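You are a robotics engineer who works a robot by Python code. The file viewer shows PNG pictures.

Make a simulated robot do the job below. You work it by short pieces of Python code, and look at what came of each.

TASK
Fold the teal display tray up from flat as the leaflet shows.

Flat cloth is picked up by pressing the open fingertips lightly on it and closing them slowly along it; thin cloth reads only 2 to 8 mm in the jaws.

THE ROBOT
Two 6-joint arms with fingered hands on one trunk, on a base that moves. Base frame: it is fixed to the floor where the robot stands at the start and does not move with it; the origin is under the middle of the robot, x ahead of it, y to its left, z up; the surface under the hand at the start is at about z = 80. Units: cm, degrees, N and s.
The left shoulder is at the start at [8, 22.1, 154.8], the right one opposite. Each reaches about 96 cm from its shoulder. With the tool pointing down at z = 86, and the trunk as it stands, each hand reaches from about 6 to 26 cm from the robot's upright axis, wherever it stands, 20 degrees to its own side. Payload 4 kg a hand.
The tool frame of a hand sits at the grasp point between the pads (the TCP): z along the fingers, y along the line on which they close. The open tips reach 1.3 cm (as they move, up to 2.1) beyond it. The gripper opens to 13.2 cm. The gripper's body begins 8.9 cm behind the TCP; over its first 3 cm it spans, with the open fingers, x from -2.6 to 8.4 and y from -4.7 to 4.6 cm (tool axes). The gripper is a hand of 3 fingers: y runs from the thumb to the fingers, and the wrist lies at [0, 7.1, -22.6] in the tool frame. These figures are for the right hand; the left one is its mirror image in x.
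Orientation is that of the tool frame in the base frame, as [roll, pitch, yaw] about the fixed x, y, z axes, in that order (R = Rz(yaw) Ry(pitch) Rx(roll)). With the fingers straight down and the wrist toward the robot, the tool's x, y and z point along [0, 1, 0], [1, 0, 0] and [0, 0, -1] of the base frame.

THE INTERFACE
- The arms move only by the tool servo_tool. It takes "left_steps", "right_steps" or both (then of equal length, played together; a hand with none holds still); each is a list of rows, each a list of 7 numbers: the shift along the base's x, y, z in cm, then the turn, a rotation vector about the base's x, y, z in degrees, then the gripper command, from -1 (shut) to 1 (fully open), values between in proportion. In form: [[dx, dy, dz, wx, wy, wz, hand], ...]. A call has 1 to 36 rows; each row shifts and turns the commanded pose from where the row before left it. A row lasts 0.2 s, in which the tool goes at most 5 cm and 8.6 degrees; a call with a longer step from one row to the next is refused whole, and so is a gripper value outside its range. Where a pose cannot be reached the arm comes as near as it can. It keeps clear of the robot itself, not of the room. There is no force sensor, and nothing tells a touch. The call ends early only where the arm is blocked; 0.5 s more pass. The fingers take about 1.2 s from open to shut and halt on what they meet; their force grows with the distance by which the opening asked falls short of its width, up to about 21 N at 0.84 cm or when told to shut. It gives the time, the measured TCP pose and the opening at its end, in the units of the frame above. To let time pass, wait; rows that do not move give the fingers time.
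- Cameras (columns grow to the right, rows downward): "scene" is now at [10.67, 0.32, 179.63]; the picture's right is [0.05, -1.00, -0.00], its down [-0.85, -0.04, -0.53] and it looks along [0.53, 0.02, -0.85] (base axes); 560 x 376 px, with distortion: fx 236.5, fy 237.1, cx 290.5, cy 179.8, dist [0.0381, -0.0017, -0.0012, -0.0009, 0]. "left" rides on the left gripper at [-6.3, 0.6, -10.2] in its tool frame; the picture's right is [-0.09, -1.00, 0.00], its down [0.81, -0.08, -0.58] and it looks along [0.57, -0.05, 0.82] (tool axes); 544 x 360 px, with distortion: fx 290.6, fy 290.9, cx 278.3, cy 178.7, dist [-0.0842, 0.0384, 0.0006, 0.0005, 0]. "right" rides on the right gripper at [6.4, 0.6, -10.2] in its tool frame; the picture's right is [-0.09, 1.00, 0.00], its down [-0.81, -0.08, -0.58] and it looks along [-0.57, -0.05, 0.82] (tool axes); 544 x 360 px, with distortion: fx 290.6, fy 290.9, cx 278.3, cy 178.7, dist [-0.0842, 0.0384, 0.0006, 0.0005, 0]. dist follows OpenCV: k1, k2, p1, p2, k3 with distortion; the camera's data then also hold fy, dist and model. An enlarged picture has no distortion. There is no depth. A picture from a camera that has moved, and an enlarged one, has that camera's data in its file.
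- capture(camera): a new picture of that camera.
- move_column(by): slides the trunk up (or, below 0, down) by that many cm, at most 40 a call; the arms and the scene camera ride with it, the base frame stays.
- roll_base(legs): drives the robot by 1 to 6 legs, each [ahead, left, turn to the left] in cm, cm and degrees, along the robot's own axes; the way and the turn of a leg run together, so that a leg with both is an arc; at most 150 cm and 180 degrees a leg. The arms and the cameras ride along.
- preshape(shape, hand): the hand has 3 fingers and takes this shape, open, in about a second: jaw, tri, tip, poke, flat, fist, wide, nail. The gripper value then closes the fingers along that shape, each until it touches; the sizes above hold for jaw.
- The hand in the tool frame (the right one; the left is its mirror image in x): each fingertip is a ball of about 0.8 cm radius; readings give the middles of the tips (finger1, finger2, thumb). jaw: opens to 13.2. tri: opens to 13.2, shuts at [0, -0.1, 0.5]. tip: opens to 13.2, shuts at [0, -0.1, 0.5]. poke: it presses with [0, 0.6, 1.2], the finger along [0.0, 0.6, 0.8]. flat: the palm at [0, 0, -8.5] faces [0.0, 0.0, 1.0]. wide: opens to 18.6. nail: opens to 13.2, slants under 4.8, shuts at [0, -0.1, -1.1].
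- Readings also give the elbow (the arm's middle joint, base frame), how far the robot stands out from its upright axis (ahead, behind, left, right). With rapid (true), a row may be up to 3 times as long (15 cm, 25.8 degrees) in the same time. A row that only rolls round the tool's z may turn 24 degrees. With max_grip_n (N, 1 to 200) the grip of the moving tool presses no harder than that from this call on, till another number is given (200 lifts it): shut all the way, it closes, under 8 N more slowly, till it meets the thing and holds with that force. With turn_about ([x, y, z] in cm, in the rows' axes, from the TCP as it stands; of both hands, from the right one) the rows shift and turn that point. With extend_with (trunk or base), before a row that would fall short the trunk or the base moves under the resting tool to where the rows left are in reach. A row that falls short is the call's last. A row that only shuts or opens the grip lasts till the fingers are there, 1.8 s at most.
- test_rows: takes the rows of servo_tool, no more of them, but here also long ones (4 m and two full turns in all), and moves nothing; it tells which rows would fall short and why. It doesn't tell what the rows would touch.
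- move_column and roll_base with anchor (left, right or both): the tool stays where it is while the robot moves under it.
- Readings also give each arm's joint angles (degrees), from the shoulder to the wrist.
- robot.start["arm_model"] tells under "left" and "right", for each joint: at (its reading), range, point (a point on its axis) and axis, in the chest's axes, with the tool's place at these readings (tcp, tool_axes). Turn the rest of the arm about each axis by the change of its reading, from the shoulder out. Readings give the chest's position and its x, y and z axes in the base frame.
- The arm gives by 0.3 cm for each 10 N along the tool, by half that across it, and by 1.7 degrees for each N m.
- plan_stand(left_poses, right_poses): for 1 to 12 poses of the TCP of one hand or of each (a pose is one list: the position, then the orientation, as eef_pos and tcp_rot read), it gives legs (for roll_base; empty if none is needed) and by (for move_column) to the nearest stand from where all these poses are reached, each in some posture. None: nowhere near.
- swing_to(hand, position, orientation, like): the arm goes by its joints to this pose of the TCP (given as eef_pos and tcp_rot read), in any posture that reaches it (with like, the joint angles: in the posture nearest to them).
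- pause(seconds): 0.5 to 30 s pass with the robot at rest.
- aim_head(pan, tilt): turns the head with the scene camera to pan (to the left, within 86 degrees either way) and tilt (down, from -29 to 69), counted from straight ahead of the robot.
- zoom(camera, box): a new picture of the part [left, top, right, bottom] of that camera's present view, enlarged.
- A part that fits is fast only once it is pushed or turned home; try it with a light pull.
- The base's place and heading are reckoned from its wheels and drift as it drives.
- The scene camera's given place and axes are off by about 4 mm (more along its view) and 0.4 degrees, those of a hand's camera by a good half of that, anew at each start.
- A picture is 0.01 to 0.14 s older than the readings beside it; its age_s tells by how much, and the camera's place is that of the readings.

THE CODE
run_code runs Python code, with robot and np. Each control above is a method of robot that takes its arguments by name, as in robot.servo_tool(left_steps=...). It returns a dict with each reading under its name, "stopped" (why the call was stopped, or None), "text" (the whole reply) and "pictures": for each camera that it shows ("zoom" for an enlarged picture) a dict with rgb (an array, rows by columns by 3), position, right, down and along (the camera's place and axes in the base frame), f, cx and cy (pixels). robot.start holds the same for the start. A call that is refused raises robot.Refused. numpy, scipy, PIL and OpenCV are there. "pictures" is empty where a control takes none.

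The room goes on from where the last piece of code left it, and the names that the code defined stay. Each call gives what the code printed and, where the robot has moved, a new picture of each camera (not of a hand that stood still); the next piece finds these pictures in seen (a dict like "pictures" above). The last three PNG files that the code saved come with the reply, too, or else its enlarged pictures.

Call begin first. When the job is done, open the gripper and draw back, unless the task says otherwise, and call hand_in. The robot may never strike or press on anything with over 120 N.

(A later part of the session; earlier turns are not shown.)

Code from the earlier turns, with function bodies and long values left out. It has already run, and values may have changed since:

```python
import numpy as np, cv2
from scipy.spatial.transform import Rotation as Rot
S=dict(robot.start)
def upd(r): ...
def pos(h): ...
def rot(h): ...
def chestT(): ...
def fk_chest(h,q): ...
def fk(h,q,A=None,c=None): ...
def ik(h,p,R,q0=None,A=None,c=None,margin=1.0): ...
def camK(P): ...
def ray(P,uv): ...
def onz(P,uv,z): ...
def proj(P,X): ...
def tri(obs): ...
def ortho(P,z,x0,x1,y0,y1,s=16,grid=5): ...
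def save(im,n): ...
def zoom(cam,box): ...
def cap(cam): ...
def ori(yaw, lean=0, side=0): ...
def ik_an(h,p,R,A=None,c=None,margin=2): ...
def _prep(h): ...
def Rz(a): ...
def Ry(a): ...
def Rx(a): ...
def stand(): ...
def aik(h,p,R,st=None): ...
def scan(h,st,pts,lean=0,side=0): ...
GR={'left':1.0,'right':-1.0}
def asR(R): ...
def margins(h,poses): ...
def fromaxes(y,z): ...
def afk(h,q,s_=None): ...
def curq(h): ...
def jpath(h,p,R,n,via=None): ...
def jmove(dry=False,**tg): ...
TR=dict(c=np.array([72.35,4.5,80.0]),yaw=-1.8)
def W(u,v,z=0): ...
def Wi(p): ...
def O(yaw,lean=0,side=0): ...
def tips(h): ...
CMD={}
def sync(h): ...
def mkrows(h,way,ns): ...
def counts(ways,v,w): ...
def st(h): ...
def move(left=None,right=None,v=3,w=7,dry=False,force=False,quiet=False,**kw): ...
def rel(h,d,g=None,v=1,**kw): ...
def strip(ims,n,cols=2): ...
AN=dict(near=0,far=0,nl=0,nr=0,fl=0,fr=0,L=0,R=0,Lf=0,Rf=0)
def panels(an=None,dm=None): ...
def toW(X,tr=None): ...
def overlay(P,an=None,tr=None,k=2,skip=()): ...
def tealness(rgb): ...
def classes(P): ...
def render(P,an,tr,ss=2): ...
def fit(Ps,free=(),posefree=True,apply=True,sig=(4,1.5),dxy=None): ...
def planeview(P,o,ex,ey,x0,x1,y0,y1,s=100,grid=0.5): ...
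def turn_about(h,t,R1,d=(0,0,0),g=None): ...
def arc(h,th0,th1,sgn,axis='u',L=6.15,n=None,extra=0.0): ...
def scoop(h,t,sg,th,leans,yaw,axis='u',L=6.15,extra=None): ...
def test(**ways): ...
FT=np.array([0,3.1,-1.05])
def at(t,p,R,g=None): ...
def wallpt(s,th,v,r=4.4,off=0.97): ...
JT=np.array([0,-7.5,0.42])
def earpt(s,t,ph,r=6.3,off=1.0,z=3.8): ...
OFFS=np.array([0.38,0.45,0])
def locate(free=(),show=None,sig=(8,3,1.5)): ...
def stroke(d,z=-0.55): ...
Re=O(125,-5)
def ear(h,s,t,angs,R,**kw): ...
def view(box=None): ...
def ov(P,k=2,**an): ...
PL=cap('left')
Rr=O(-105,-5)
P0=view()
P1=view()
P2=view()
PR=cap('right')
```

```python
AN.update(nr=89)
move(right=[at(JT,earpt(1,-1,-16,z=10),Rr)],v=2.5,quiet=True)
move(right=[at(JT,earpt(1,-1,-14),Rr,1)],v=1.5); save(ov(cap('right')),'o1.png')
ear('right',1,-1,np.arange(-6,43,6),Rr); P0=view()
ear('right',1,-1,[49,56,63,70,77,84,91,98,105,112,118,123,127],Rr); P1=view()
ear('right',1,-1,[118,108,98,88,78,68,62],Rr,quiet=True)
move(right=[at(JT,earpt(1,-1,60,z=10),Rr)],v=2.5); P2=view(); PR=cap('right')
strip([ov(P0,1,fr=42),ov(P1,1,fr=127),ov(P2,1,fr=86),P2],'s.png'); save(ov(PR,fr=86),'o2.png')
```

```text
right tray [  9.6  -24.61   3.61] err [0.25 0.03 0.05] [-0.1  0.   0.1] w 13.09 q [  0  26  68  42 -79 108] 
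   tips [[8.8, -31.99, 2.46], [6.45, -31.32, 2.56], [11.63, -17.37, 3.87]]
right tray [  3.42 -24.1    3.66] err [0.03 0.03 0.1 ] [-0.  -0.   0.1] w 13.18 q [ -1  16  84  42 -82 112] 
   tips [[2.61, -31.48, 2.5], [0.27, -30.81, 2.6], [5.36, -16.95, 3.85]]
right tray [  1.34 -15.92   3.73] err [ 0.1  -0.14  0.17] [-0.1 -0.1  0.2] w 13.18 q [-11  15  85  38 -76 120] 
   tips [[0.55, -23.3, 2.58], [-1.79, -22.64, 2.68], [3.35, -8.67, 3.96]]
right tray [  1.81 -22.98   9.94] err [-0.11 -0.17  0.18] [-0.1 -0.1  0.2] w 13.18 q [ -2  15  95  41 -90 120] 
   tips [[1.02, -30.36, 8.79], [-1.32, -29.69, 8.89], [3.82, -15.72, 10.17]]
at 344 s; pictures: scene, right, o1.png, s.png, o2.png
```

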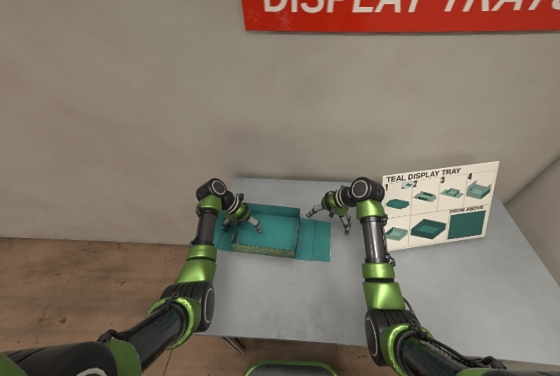

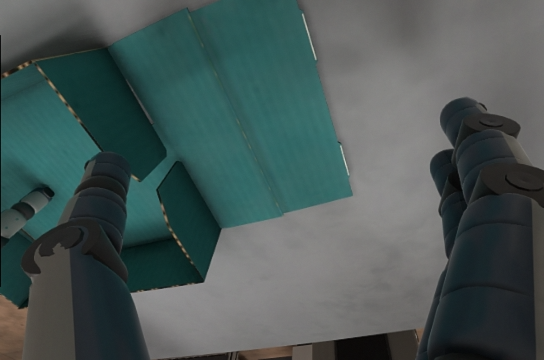

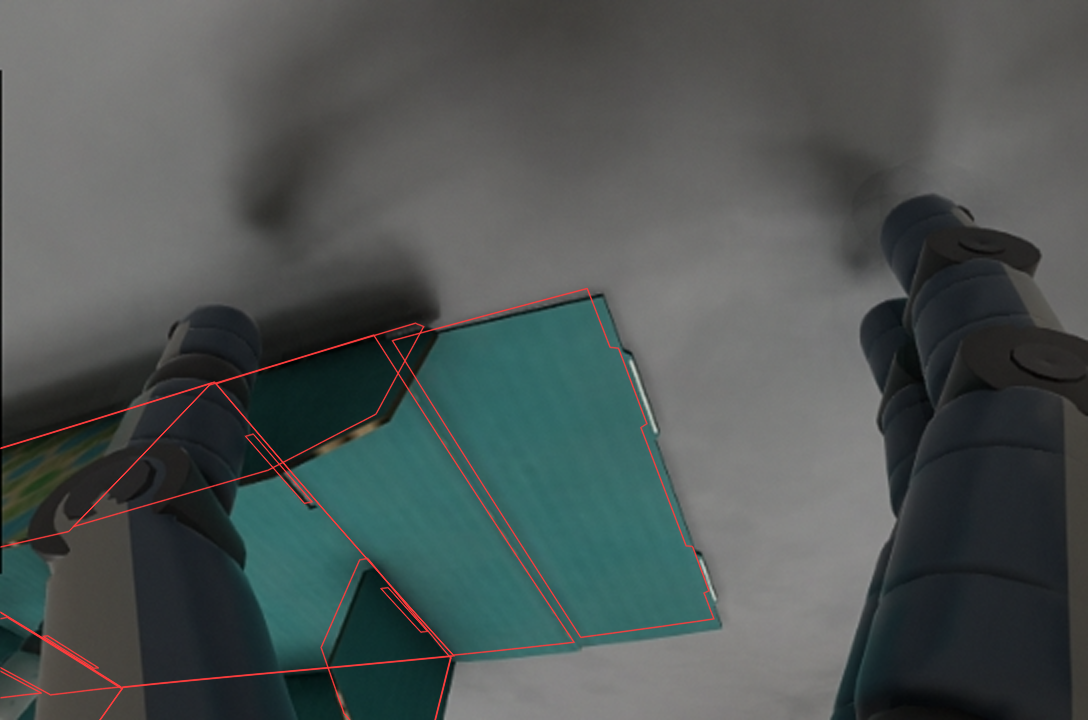

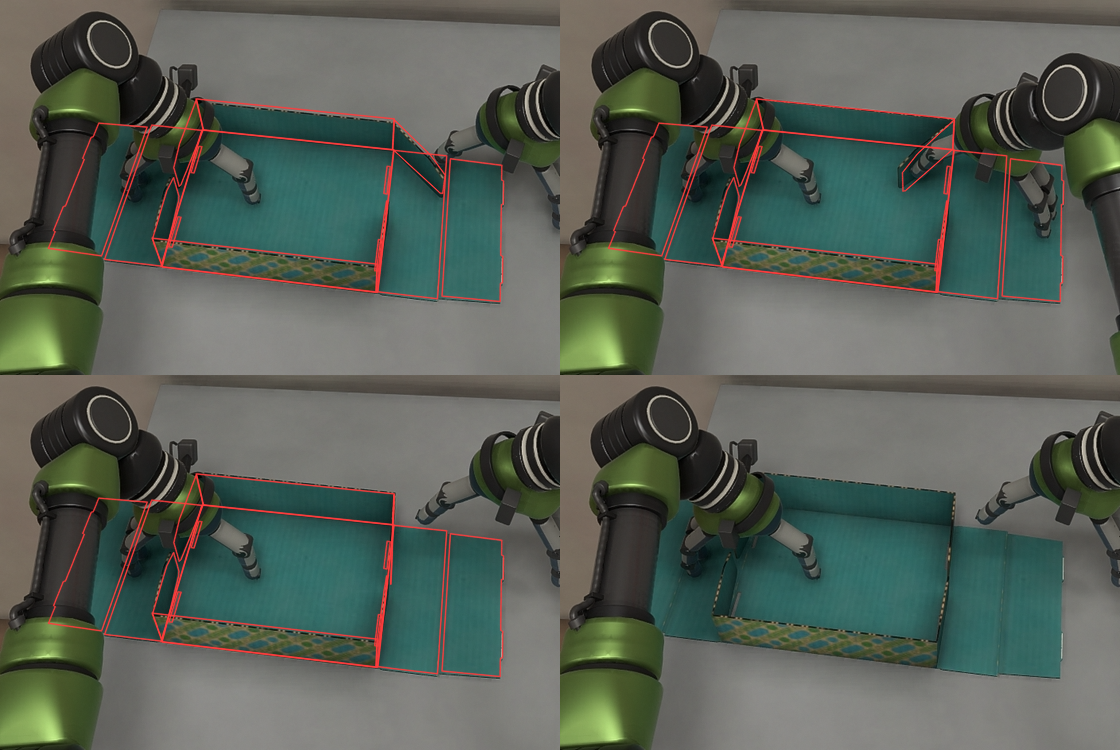

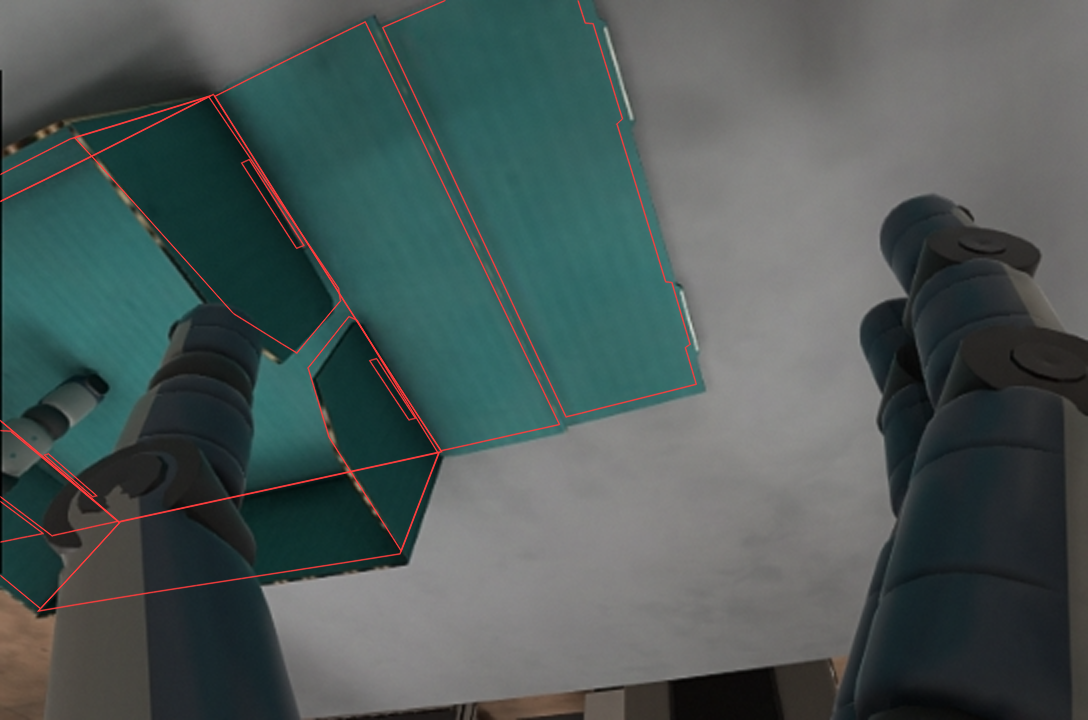

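```python
AN.update(fr=88)
def EP(t,v,z,u=0): return W(u,t*v,z)
def thumbpt(ps,r=4.6,off=1.05,H=(11.4,6.5)):
    a=np.radians(ps); return np.array([H[0]-r*np.sin(a)+off*np.cos(a),H[1]+r*np.cos(a)+off*np.sin(a)])
def pair(t,T,Fg,u=0,dyaw=0,side=0):
    d=np.array(Fg)-np.array(T); dist=np.hypot(*d); lean=np.degrees(np.arctan2(d[1],d[0])); w=dist-1.7
    R=O(90*t+dyaw,lean,side); g=float(np.clip(w/6.6-1,-1,1))
    return at(np.array([0,-(0.9+w/2),0.45]),EP(t,T[0],T[1],u),R,g)
ROLL=[(20,(17.6,4.6)),(45,(15.5,4.5)),(70,(13.3,4.3)),(90,(12.75,4.2)),(110,(12.75,4.0)),(135,(12.75,3.6)),(160,(12.75,2.8)),(180,(12.75,2.2))]
def mg(h,pose,s_):
    s=aik(h,pose[0],pose[1],s_); return round(s[0][1]) if s else None
for dz in (-10,-7,-4,0):
    s_=stand()+[0,0,dz,0]; print('z',round(s_[2]))
    print('  lift L',[mg('left',at(FT,EP(1,v,z),O(yw,-35)),s_) for yw in(90,105) for v,z in[(27,-1.3),(22.6,-1.3),(18,9),(10,11)]])
    print('  roll L',[mg('left',pair(1,thumbpt(a),f),s_) for a,f in ROLL],' roll R',[mg('right',pair(-1,thumbpt(a),f),s_) for a,f in ROLL])
    print('  lift R',[mg('right',at(FT,EP(-1,v,z),O(-90,-35)),s_) for v,z in[(27,1.9),(22.6,1.9),(18,9),(10,11)]],'hold R',mg('right',(W(0,-8.4,-0.9),O(-90)),s_),'hold L',mg('left',(W(0,4,1),O(90,-10)),s_))
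print(np.round(afk('right',aik('right',*at(FT,EP(-1,27,1.9),O(-90,-35))[:2])[0][0])[2:],1))
```

```text
z 129
  lift L [-2, -3, -5, 1, 5, 8, 7, 13]
  roll L [-5, -3, -1, 0, 0, 0, 0, 1]  roll R [26, 28, 30, 29, 26, 22, 20, 19]
  lift R [16, 21, 23, 31] hold R 28 hold L 7
z 132
  lift L [None, 1, -4, 2, 8, 9, 8, 14]
  roll L [-4, -2, 0, 1, 2, 3, 4, 4]  roll R [27, 29, 31, 31, 28, 25, 23, 23]
  lift R [17, 22, 25, 32] hold R 32 hold L 10
z 135
  lift L [None, None, -3, 2, 12, 12, 9, 15]
  roll L [-3, -1, 1, 3, 4, 6, 8, 8]  roll R [27, 30, 32, 32, 31, 29, 27, 27]
  lift R [19, 24, 26, 34] hold R 36 hold L 13
z 139
  lift L [None, None, -1, 4, None, None, 11, 17]
  roll L [-1, 0, 3, 5, 8, 11, 13, 14]  roll R [28, 31, 33, 35, 35, 33, 33, 32]
  lift R [20, 25, 28, 36] hold R 41 hold L 18
[[ 68.  -29.1  97.2]
 [ 34.8 -22.7 103.6]]
at 344 s; pictures: none, as the robot has not moved
```

```python
for dy,dz in [(8,0),(12,0),(12,-3)]:
    s_=stand()+[0,dy,dz,0]; print('dy',dy,'z',round(s_[2]))
    print('  lift L',[mg('left',at(FT,EP(1,v,z),O(yw,-35)),s_) for yw in(90,105) for v,z in[(27,-1.3),(22.6,-1.3),(18,9),(10,11)]])
    print('  roll L',[mg('left',pair(1,thumbpt(a),f),s_) for a,f in ROLL],' roll R',[mg('right',pair(-1,thumbpt(a),f),s_) for a,f in ROLL])
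    print('  lift R',[mg('right',at(FT,EP(-1,v,z),O(yw,-35)),s_) for yw in(-90,-110) for v,z in[(27,1.9),(22.6,1.9),(18,9),(10,11)]],'hold R',mg('right',(W(0,-8.4,-0.9),O(-90)),s_),'hold L',mg('left',(W(0,4,1),O(90,-10)),s_))
P=cap('scene'); Z=zoom('scene',[350,150,440,262])
P00=robot.start['pictures']['scene']
for uv in [(365,135),(362,133)]: print(tri([(P00,uv),(P,(383,172))]))
print(onz(P,(382,252),80),onz(P,(364,210),80))
```

```text
dy 8 z 139
  lift L [None, None, 5, 12, 18, 20, 18, 25]
  roll L [5, 7, 9, 12, 14, 16, 18, 18]  roll R [18, 21, 24, 26, 27, 27, 26, 26]
  lift R [12, 17, 19, 27, 30, 35, 37, 46] hold R 34 hold L 24
dy 12 z 139
  lift L [None, 14, 9, 16, 20, 23, 22, 29]
  roll L [8, 11, 13, 16, 18, 19, 20, 21]  roll R [14, 17, 20, 22, 23, 23, 24, 24]
  lift R [9, 13, 14, 22, 26, 31, 33, 41] hold R 31 hold L 28
dy 12 z 136
  lift L [8, 10, 8, 14, 17, 21, 20, 28]
  roll L [7, 10, 12, 14, 15, 16, 17, 17]  roll R [14, 16, 19, 20, 20, 20, 20, 20]
  lift R [7, 11, 13, 21, 24, 29, 31, 40] hold R 27 hold L 24
(array([ 83.16495796, -28.3957141 , 103.51084044]), [0.62, 0.62])
(array([ 75.5735996 , -24.18534587, 111.95705201]), [0.16, 0.16])
[ 65.13211114 -30.60017927  80.        ] [ 83.91941547 -27.18216921  80.        ]
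at 344 s; pictures: 452_zoom.png
```

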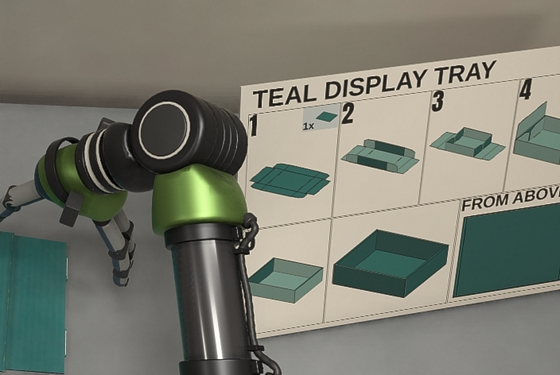

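```python
P0r=robot.start['pictures']['right']; print('leaflet feet at start',np.round(onz(P0r,(283,137),80),1),np.round(onz(P0r,(458,90),80),1))
move(left=(W(0,10,10),None,None),right=(W(-3,-14,11),O(-95,0),None),v=2,quiet=True)
r=upd(robot.roll_base(legs=[[0,12,0]],anchor='both')); print(S['robot x, y, heading'],S['chest position']); st('left'); st('right')
r=upd(robot.move_column(by=-2,anchor='both')); sync('left'); sync('right')
r=upd(robot.aim_head(pan=0,tilt=50))
move(left=(W(0,30,12),O(100,-20),1),right=(W(-6,-24,13),O(-110,0),None),v=2.5)
locate(show='o1.png'); PL=cap('left'); fit(PL,apply=False); save(ov(PL),'o2.png')
```

```text
leaflet feet at start [ 64.9 -30.1  80. ] [ 83.9 -26.1  80. ]
[13.08, 14.73, 0.4] [13.39, 14.32, 138.49]
left tray [-0.2  10.29 10.2 ] err [-0.17  0.3   0.2 ] [ 0.1 -0.2  0.2] w 11.43 q [  -7   23   86   40 -102  105] 
   tips [[0.88, 16.95, 9.91], [-1.57, 16.74, 9.85], [-0.03, 3.64, 9.61]]
right tray [ -2.77 -13.78  10.89] err [ 0.25  0.2  -0.11] [0.4 0.3 0.2] w 13.18 q [  -1   13  101   40 -102  114] 
   tips [[-2.21, -21.25, 10.32], [-4.64, -21.01, 10.44], [-2.11, -6.28, 10.52]]
left tray [-0.18 29.94 12.12] err [-0.19 -0.04  0.12] [0.1 0.1 0.1] w 12.92 q [  22   29   76   63 -112   95] 
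   tips [[-0.21, 37.03, 9.11], [-2.59, 36.46, 9.13], [1.06, 22.96, 14.28]]
right tray [ -6.15 -23.93  13.06] err [-0.15  0.09  0.06] [-0.1  0.3  0.1] w 13.18 q [  13    8  115   41 -108  121] 
   tips [[-7.56, -31.29, 12.56], [-9.85, -30.43, 12.67], [-3.57, -16.87, 12.62]]
fit [71.15 13.08] -5.21 {}
fit [72.16 13.86] -4.16 {}
at 354 s; pictures: scene, right, left, o1.png, o2.png
```

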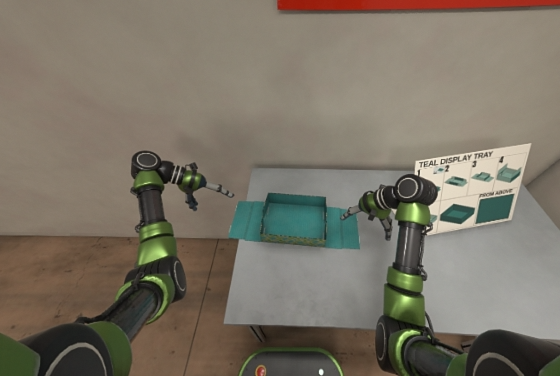

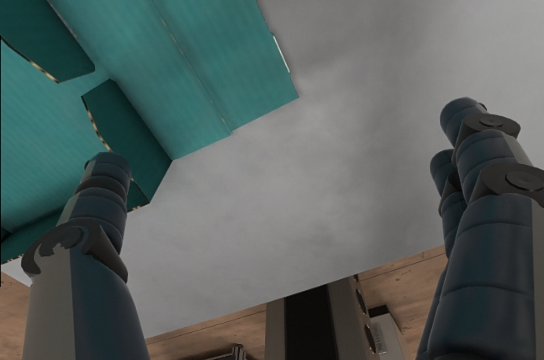

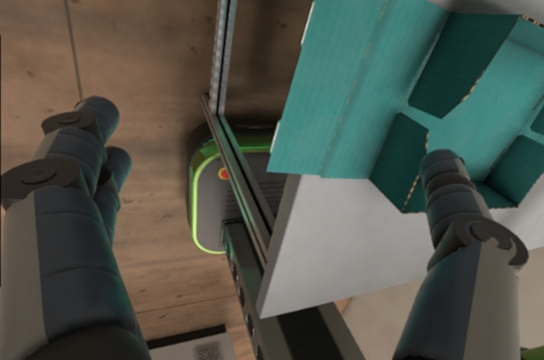

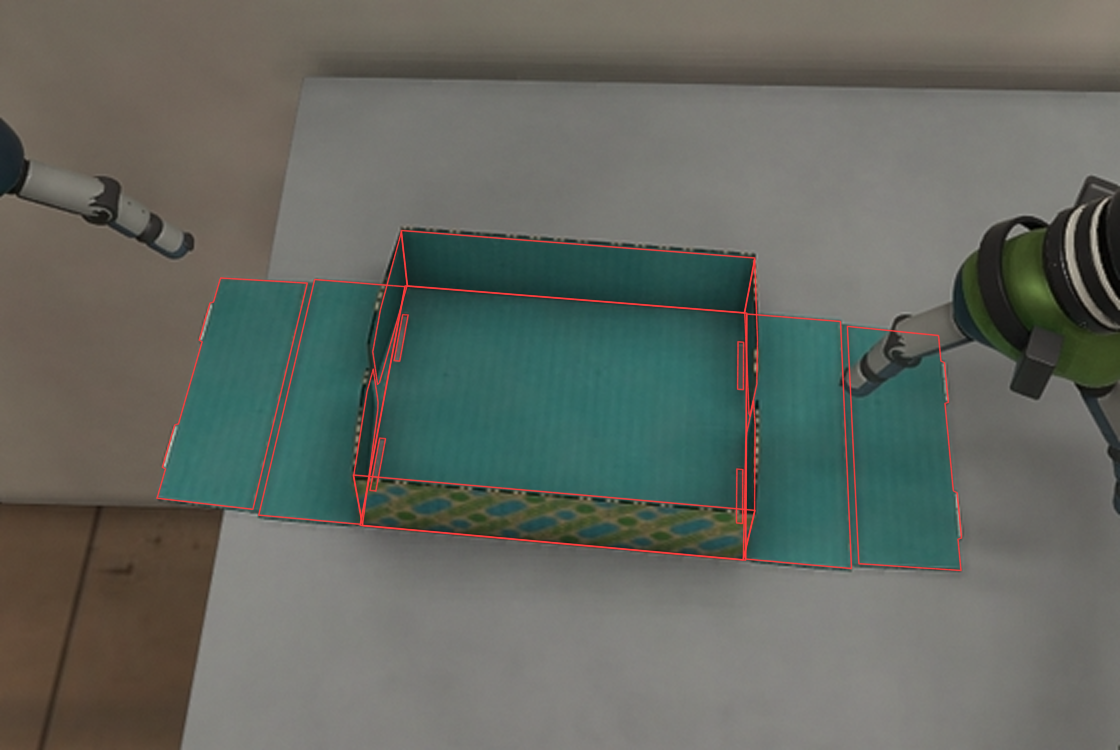

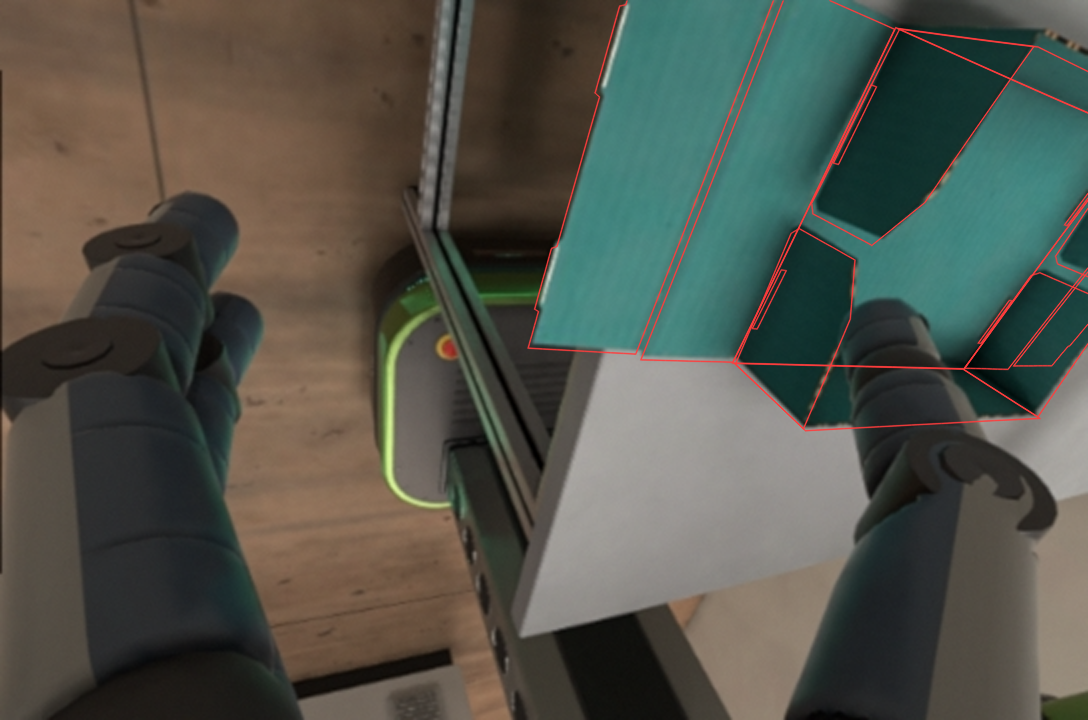

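```python
move(right=(W(0,-8.6,10),O(-90,1),None),v=2.5,quiet=True)
upd(robot.preshape(shape='wide',hand='right')); upd(robot.preshape(shape='nail',hand='left')); GR['left']=1;GR['right']=1
Rl=O(96,-33)
move(left=[at(FT,EP(1,27.5,6),Rl,-0.28)],right=[(W(0,-8.6,0.9),None,None)],v=1.5)
move(right=[(W(0,-8.6,-0.9),None,None)],v=0.4)
move(left=[at(FT,EP(1,26.8,-1.3),Rl,-0.28)],v=1.5)
PL=cap('left'); save(ov(PL),'o2.png'); save(view()['rgb'],'l.png')
```

```text
left tray [ 0.26 24.36  6.83] err [-0.07  0.02  0.02] [ 0.1 -0.1  0.2] w 5.26 q [  20   29   61   72 -109   84] 
   tips [[1.04, 27.55, 5.78], [-1.25, 27.2, 5.86], [0.45, 22.38, 9.3]]
right tray [ 0.1  -8.69  0.64] err [ 0.1  -0.1  -0.26] [-0.3  0.2  0.1] w 18.49 q [ -7  17  82  38 -89 105] 
   tips [[1.36, -18.85, 2.07], [-1.06, -18.67, 1.92], [0.07, 1.68, 1.93]]
right tray [-0.14 -8.55 -0.44] err [-0.13  0.06  0.46] [ 0.5 -0.1  0.1] w 18.58 q [ -7  17  80  38 -88 103] 
   tips [[1.08, -18.88, 0.94], [-1.34, -18.86, 1.04], [-0.18, 1.8, 0.99]]
left tray [ 0.09 23.94 -0.64] err [-0.21  0.32 -0.15] [ 0.1 -0.1  0.2] w 4.7 q [  20   33   41   68 -103   69] 
   tips [[0.9, 27.36, -1.43], [-1.4, 27.1, -1.53], [0.38, 21.8, 2.12]]
at 363 s; pictures: scene, right, left, o2.png, l.png
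```

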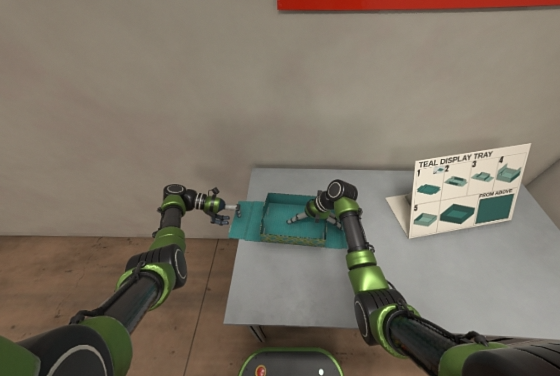

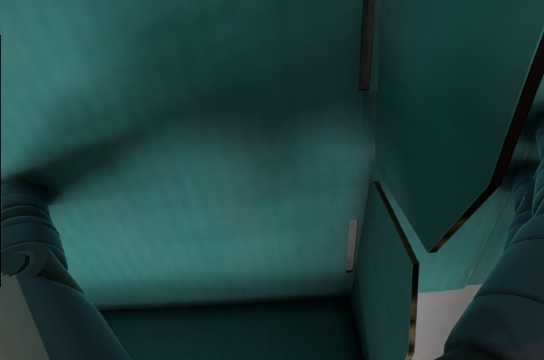

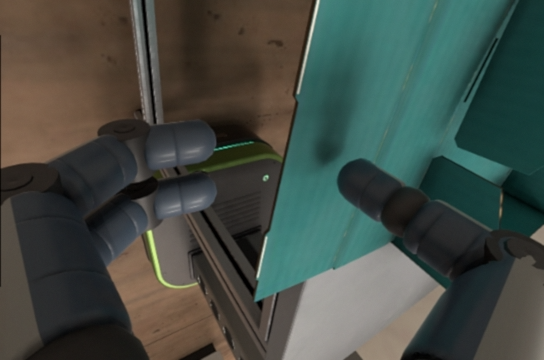

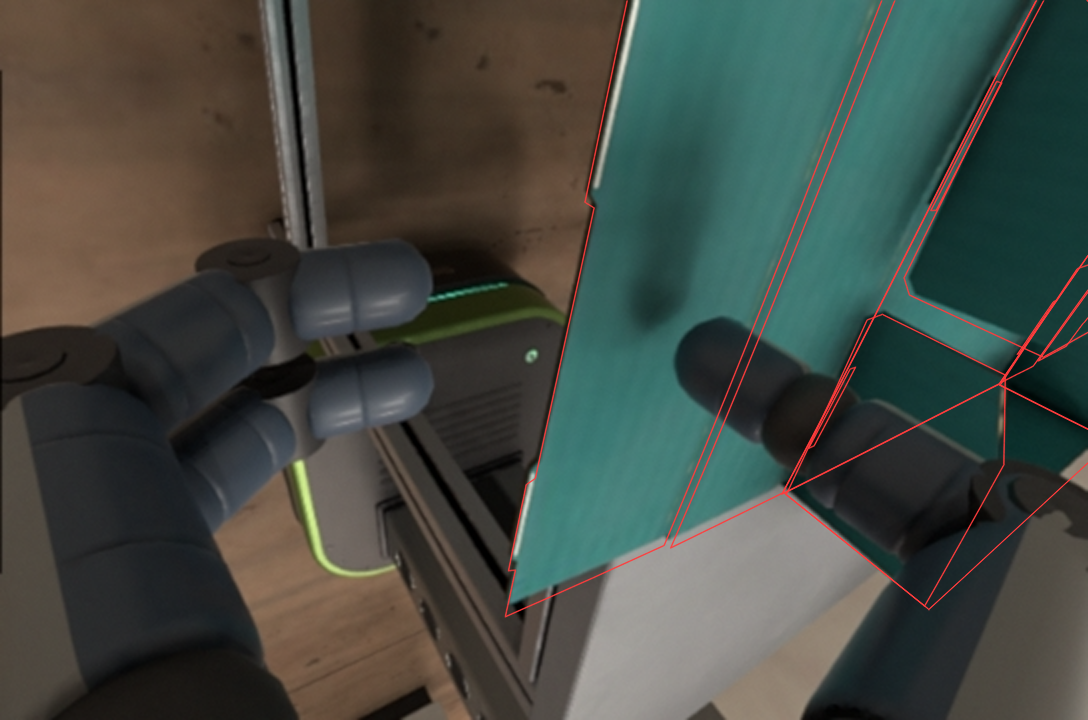

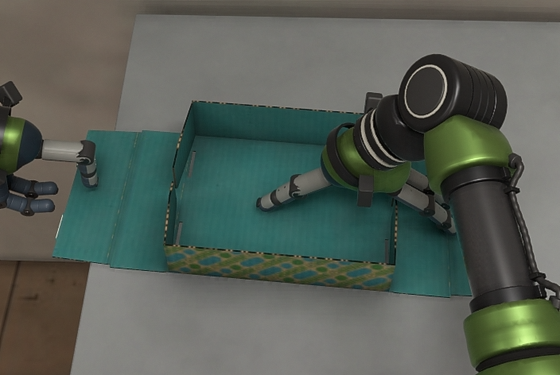

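```python
def endpt(t,th,r=10.6,off=0.97,u=0):
    a=np.radians(th); return EP(t,11.7+r*np.cos(a)+off*np.sin(a),0.17+r*np.sin(a)-off*np.cos(a),u)
move(left=[at(FT,EP(1,22.6,-1.3),Rl)],v=0.8)
move(left=[at(FT,endpt(1,a,r),Rl) for a,r in[(4,10.8),(9,10.7)]+[(a,10.6) for a in range(14,45,5)]],v=1); ims=[cap('left'),view()]
move(left=[at(FT,endpt(1,a,10.4),Rl) for a in range(49,80,5)],v=1); ims+=[cap('left'),view()]
strip(ims,'s.png'); st('right')
```

```text
left tray [ 0.33 19.45 -0.35] err [0.   0.   0.14] [ 0.  -0.1  0.2] w 4.7 q [  15   29   49   70 -100   74] 
   tips [[1.14, 22.86, -1.15], [-1.16, 22.6, -1.24], [0.62, 17.31, 2.41]]
left tray [ 0.1  17.09  7.77] err [-0.21  0.26  0.13] [ 0.  -0.1  0.2] w 4.74 q [  13   24   71   74 -103   91] 
   tips [[0.9, 20.5, 6.97], [-1.39, 20.24, 6.88], [0.38, 14.95, 10.53]]
left tray [ 0.19 11.75 11.08] err [-0.12  0.28  0.08] [ 0.  -0.1  0.2] w 4.74 q [   8   22   79   74 -100   99] 
   tips [[1.0, 15.17, 10.28], [-1.3, 14.91, 10.19], [0.48, 9.62, 13.84]]
right tray [-0.13 -8.58 -0.44] err [-0.12  0.03  0.46] [ 0.2 -0.2  0. ] w 18.46 q [ -7  17  80  38 -88 104] 
   tips [[1.2, -18.68, 0.95], [-1.29, -18.65, 0.93], [-0.15, 1.8, 0.86]]
at 370 s; pictures: scene, left, s.png
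```

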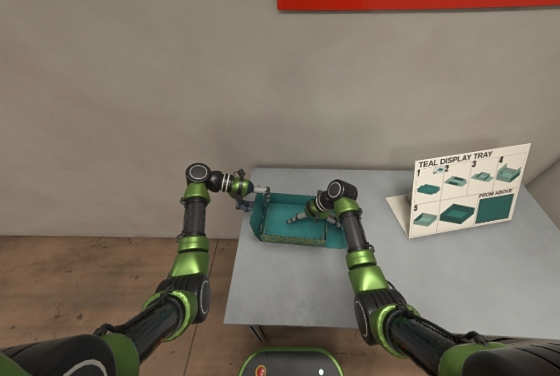

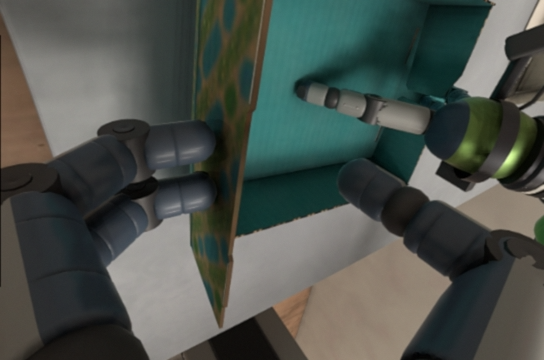

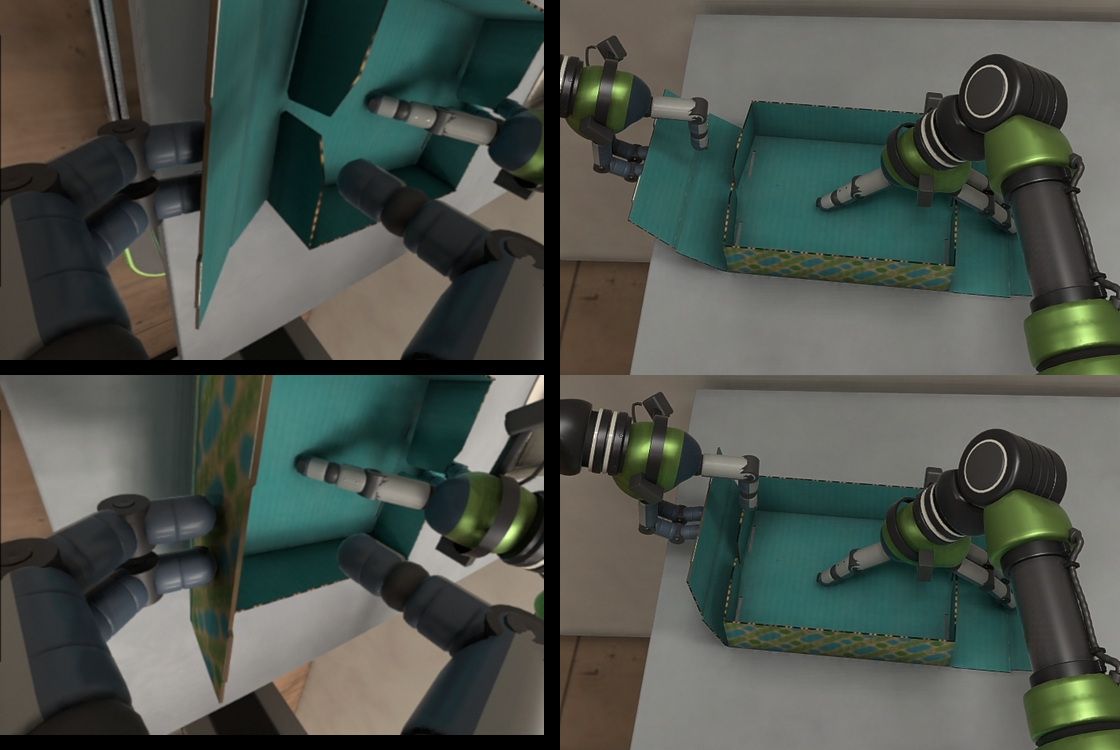

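```python
move(left=[at(FT,EP(1,v,z),Rl) for v,z in[(13.8,10.5),(13.0,10.6),(12.3,10.7),(11.6,10.8),(10.9,10.75),(10.2,10.65)]],v=1)
c=proj(cap('scene'),W(0,11,6))[0]; Z=zoom('scene',[c[0]-45,c[1]-35,c[0]+55,c[1]+35])
save(ov(Z,L=90,Lf=30),'o1.png'); save(ov(cap('left'),L=90,Lf=30),'o2.png')
```

```text
left tray [ 0.39  7.08 11.49] err [0.07 0.03 0.03] [ 0.  -0.1  0.2] w 4.74 q [  2  21  82  74 -95 101] 
   tips [[1.2, 10.5, 10.69], [-1.09, 10.24, 10.6], [0.68, 4.95, 14.25]]
at 372 s; pictures: scene, left, o1.png, o2.png
```

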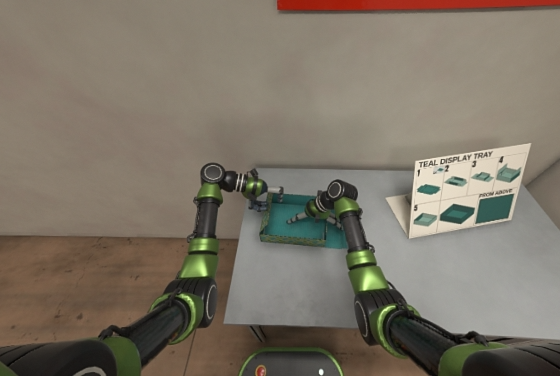

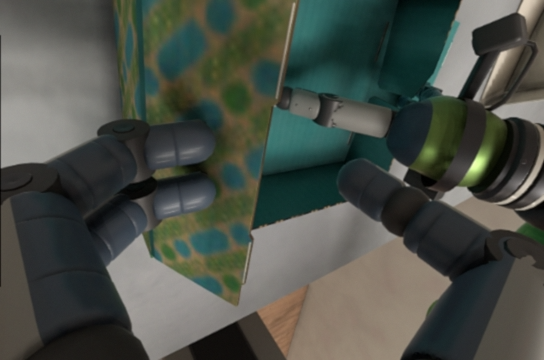

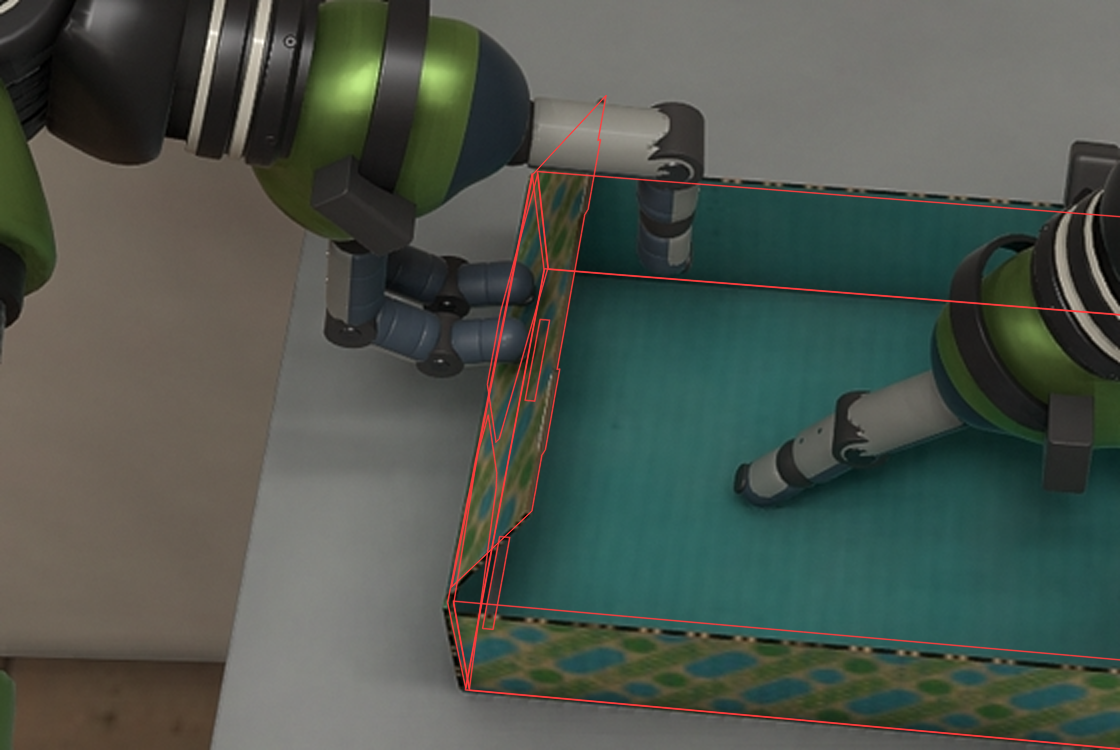

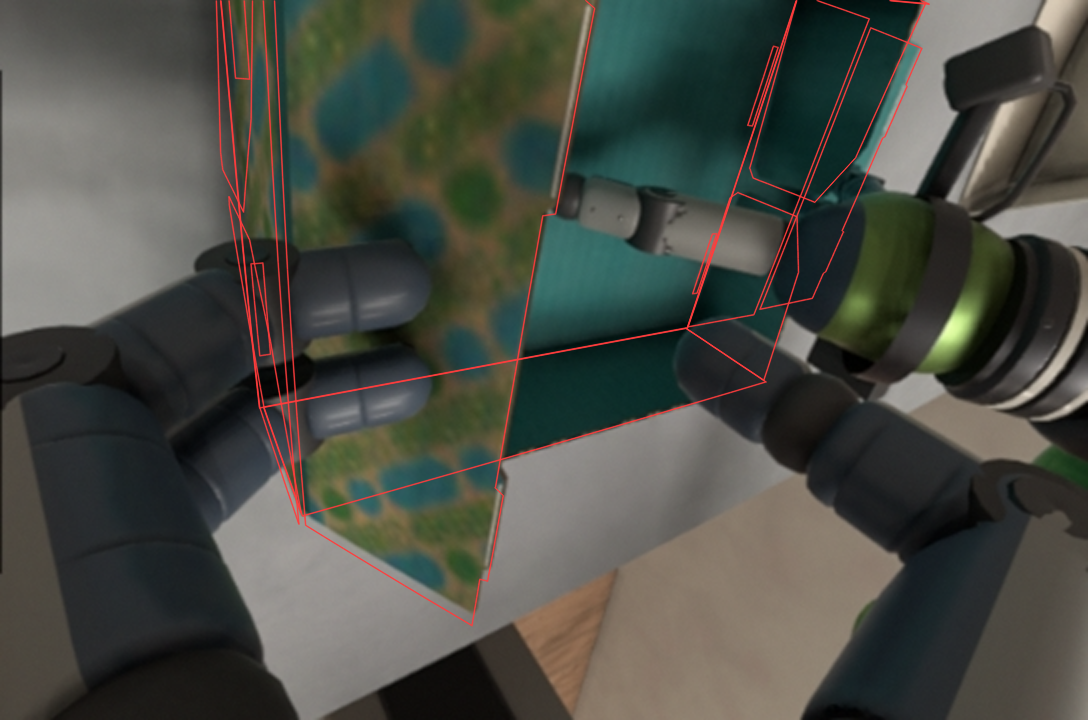

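```python
move(left=[at(FT,EP(1,12.3,10.7),Rl)]+[at(FT,endpt(1,a,10.4),Rl) for a in [82,75,68,61,55,50,46]],v=1.2)
c=proj(cap('scene'),W(0,14,6))[0]; Z=zoom('scene',[c[0]-45,c[1]-35,c[0]+55,c[1]+35])
AN.update(L=52,Lf=5); TR['c']-=OFFS; fit(Z,['L','Lf'],posefree=False); TR['c']+=OFFS
save(ov(Z),'o1.png'); save(ov(cap('left')),'o2.png')
```

```text
left tray [ 0.34 16.71  7.76] err [ 0.03  0.24 -0.03] [ 0.  -0.1  0.2] w 4.77 q [  13   24   71   74 -103   91] 
   tips [[1.15, 20.12, 6.96], [-1.15, 19.86, 6.87], [0.63, 14.57, 10.52]]
fit [71.15 13.08] -5.21 {'L': 54.5, 'Lf': 10.7}
at 375 s; pictures: scene, left, o1.png, o2.png
```

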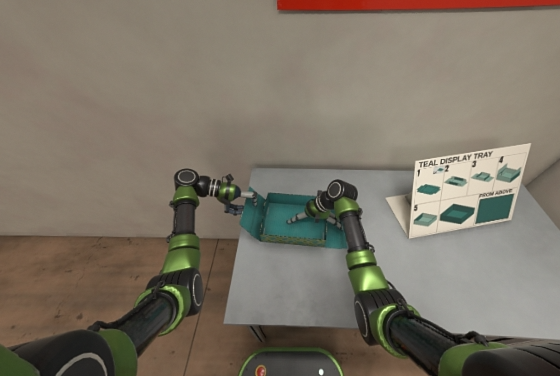

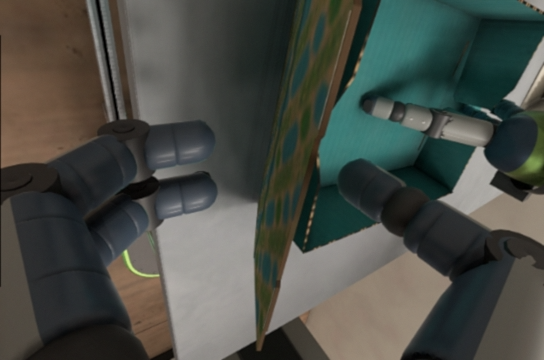

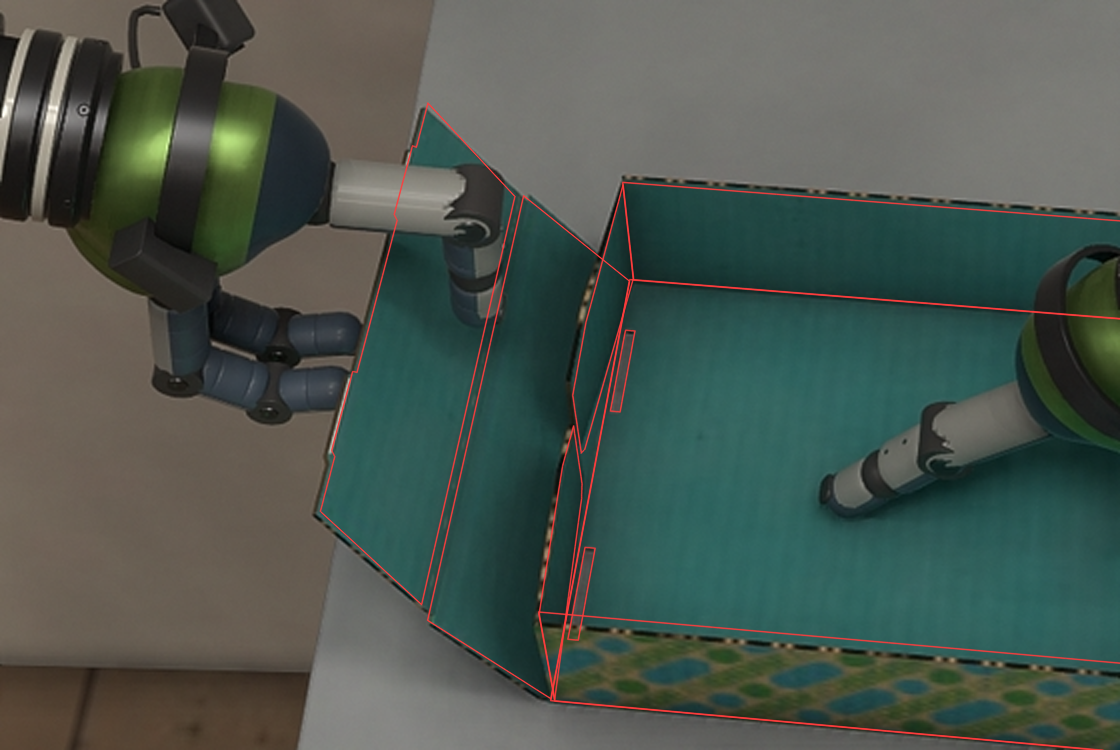

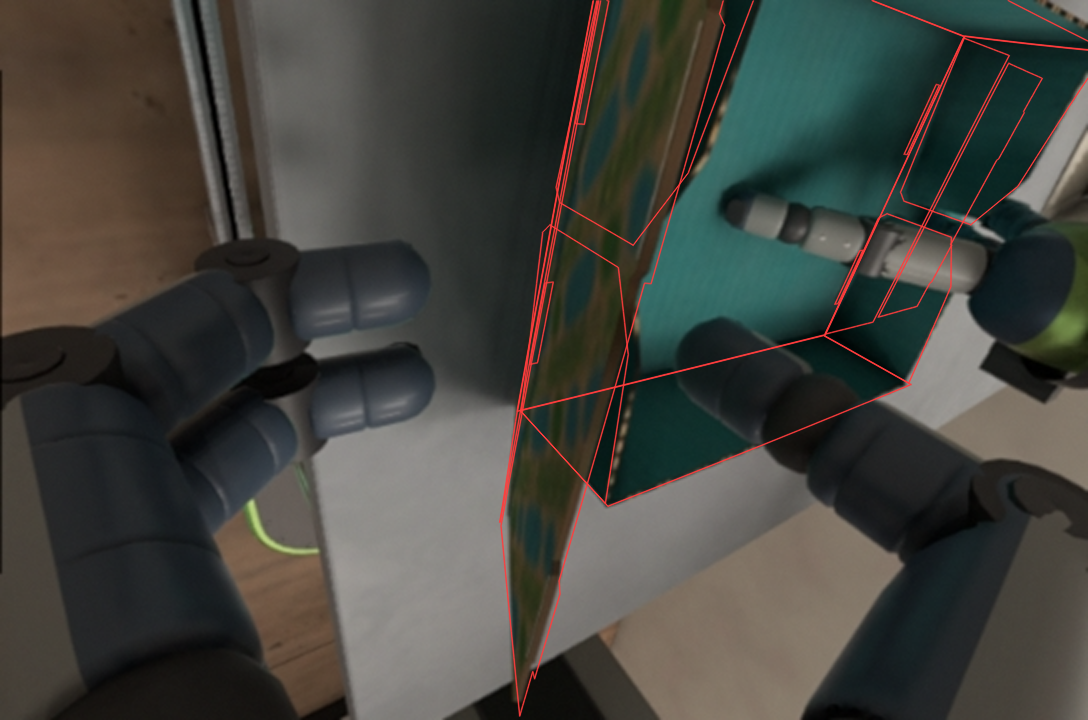

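```python
move(right=[(W(0,-8.6,9),None,None)],v=1.5,quiet=True)
upd(robot.preshape(shape='nail',hand='right')); GR['right']=1
Rr=O(-125,-35)
way=[(W(-1,-16,11),O(-105,-10),-0.28),at(FT,EP(-1,27.5,8,-2.5),Rr,-0.28),at(FT,EP(-1,27.3,4,-2.5),Rr,-0.28)]
move(right=way,dry=True); print([np.round(afk('right',aik('right',*w[:2])[0][0])[2],1) for w in way])
t=test(right=way)
```

```text
right rows 10 margin 16.8 jump 5.2 [ 27.   2.  94.  73. -78. 100.]
[array([ 65.3, -12.5, 112. ]), array([ 56.5, -25.5, 103.3]), array([ 56.5, -25.3,  99.3])]
every row is in reach
at 378 s; pictures: scene, right
```

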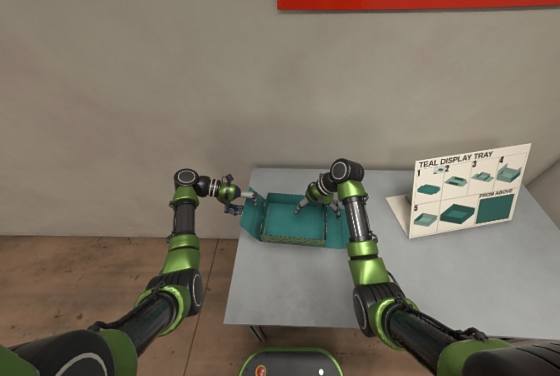

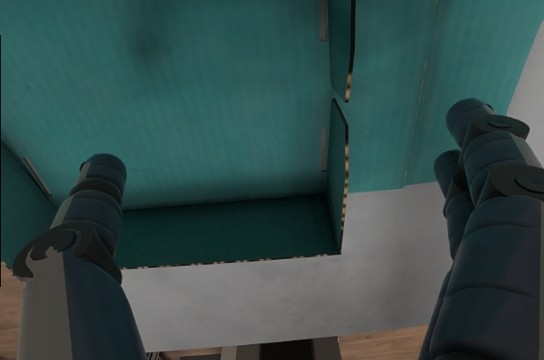

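```python
Rr=O(-122,-40)
way=[(W(-1,-16,11),O(-105,-10),-0.28),at(FT,EP(-1,27.5,8,-2.5),Rr,-0.28),at(FT,EP(-1,27.3,4,-2.5),Rr,-0.28)]
move(right=way,v=2.5,quiet=True)
move(right=at(FT,EP(-1,27.2,2.2,-2.5),Rr),v=0.6)
PC=np.array([0,0,-1.3])
Rp=O(90,-28)
move(left=at(PC,EP(1,17.25,9.05),Rp,-0.28),v=1)
move(left=[(None,None,-0.6)]*2,quiet=True); move(left=[(None,None,-1)]*4,max_grip_n=4)
save(view()['rgb'],'l.png')
```

```text
right tray [ -0.98 -24.73   3.24] err [-0.11 -0.11 -0.15] [-0.1 -0.   0.1] w 4.79 q [ 29   3  88  80 -82  92] 
   tips [[-1.63, -28.0, 2.01], [-3.69, -26.77, 2.07], [0.01, -23.12, 6.18]]
left tray [-0.02 16.9   7.92] err [0.01 0.27 0.02] [0.1 0.1 0.1] w 4.77 q [  11   26   70   69 -107   90] 
   tips [[1.14, 20.27, 7.41], [-1.17, 20.27, 7.33], [0.05, 14.51, 10.48]]
left tray [-0.03 16.9   7.92] err [-0.    0.27  0.02] [0.1 0.2 0. ] w 0.06 q [  11   26   70   69 -107   90] 
   tips [[1.14, 18.09, 8.5], [-1.27, 18.18, 8.5], [0.05, 16.8, 9.5]]
at 387 s; pictures: scene, right, left, l.png
```

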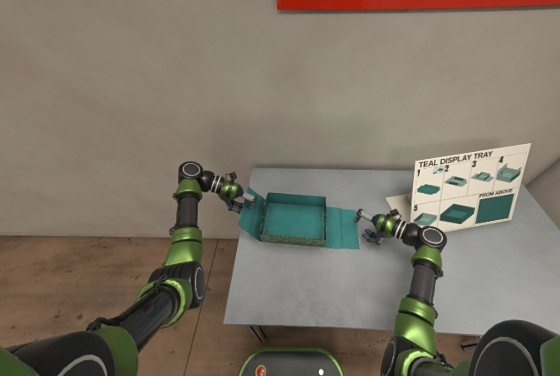

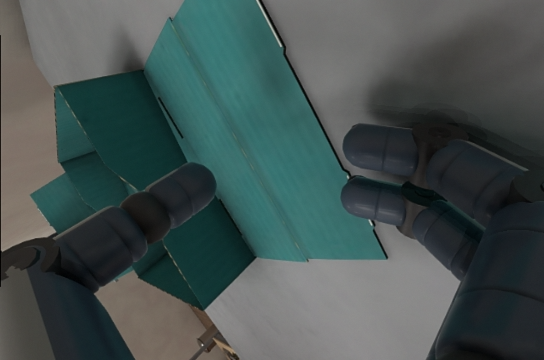

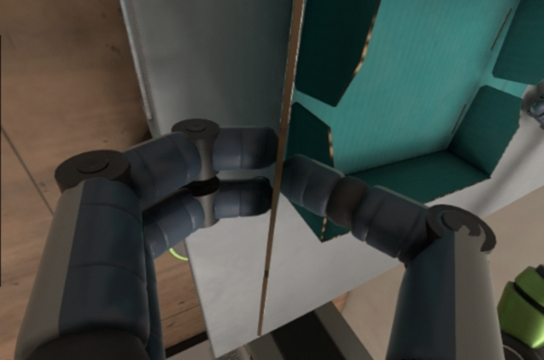

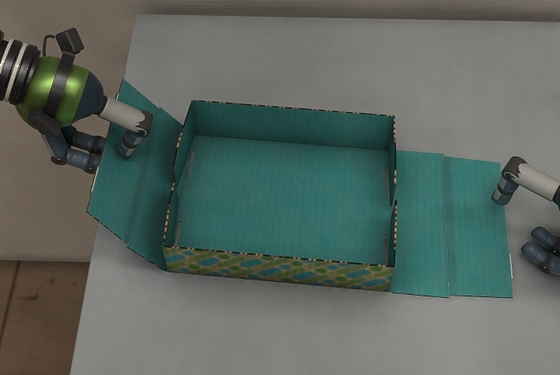

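```python
def pivot(h,deg,axis_pt,n=None,hand_frac=0.7,pt=None):
    ax=Rz(np.radians(TR['yaw']))@np.array([1.,0,0]); p,R=CMD[h]; n=n or int(np.ceil(abs(deg)/2)); way=[]; c=p+R.apply(pt)
    for k in range(1,n+1):
        Q=Rot.from_rotvec(ax*np.radians(deg*k/n)); R1=Rot.from_rotvec(ax*np.radians(deg*k/n*hand_frac))*R
        way.append((axis_pt+Q.apply(c-axis_pt)-R1.apply(pt),R1,None))
    return way
ims=[]
for d in(-8,-5):
    move(left=pivot('left',d,W(0,11.8,0),pt=PC)); ims+=[cap('right'),view()]
strip(ims,'s.png')
```

```text
left tray [-0.15 17.86  7.28] err [-0.13  0.13  0.16] [-0.1 -0.1  0. ] w 0.06 q [  14   28   64   73 -108   86] 
   tips [[1.02, 19.1, 7.74], [-1.39, 19.19, 7.72], [-0.08, 17.92, 8.86]]
left tray [-0.07 18.4   6.63] err [-0.07  0.04  0.07] [ 0.3  0.2 -0.1] w 0.06 q [  15   29   58   75 -109   83] 
   tips [[1.1, 19.66, 7.02], [-1.31, 19.75, 7.01], [0.0, 18.54, 8.21]]
at 389 s; pictures: scene, left, s.png
```

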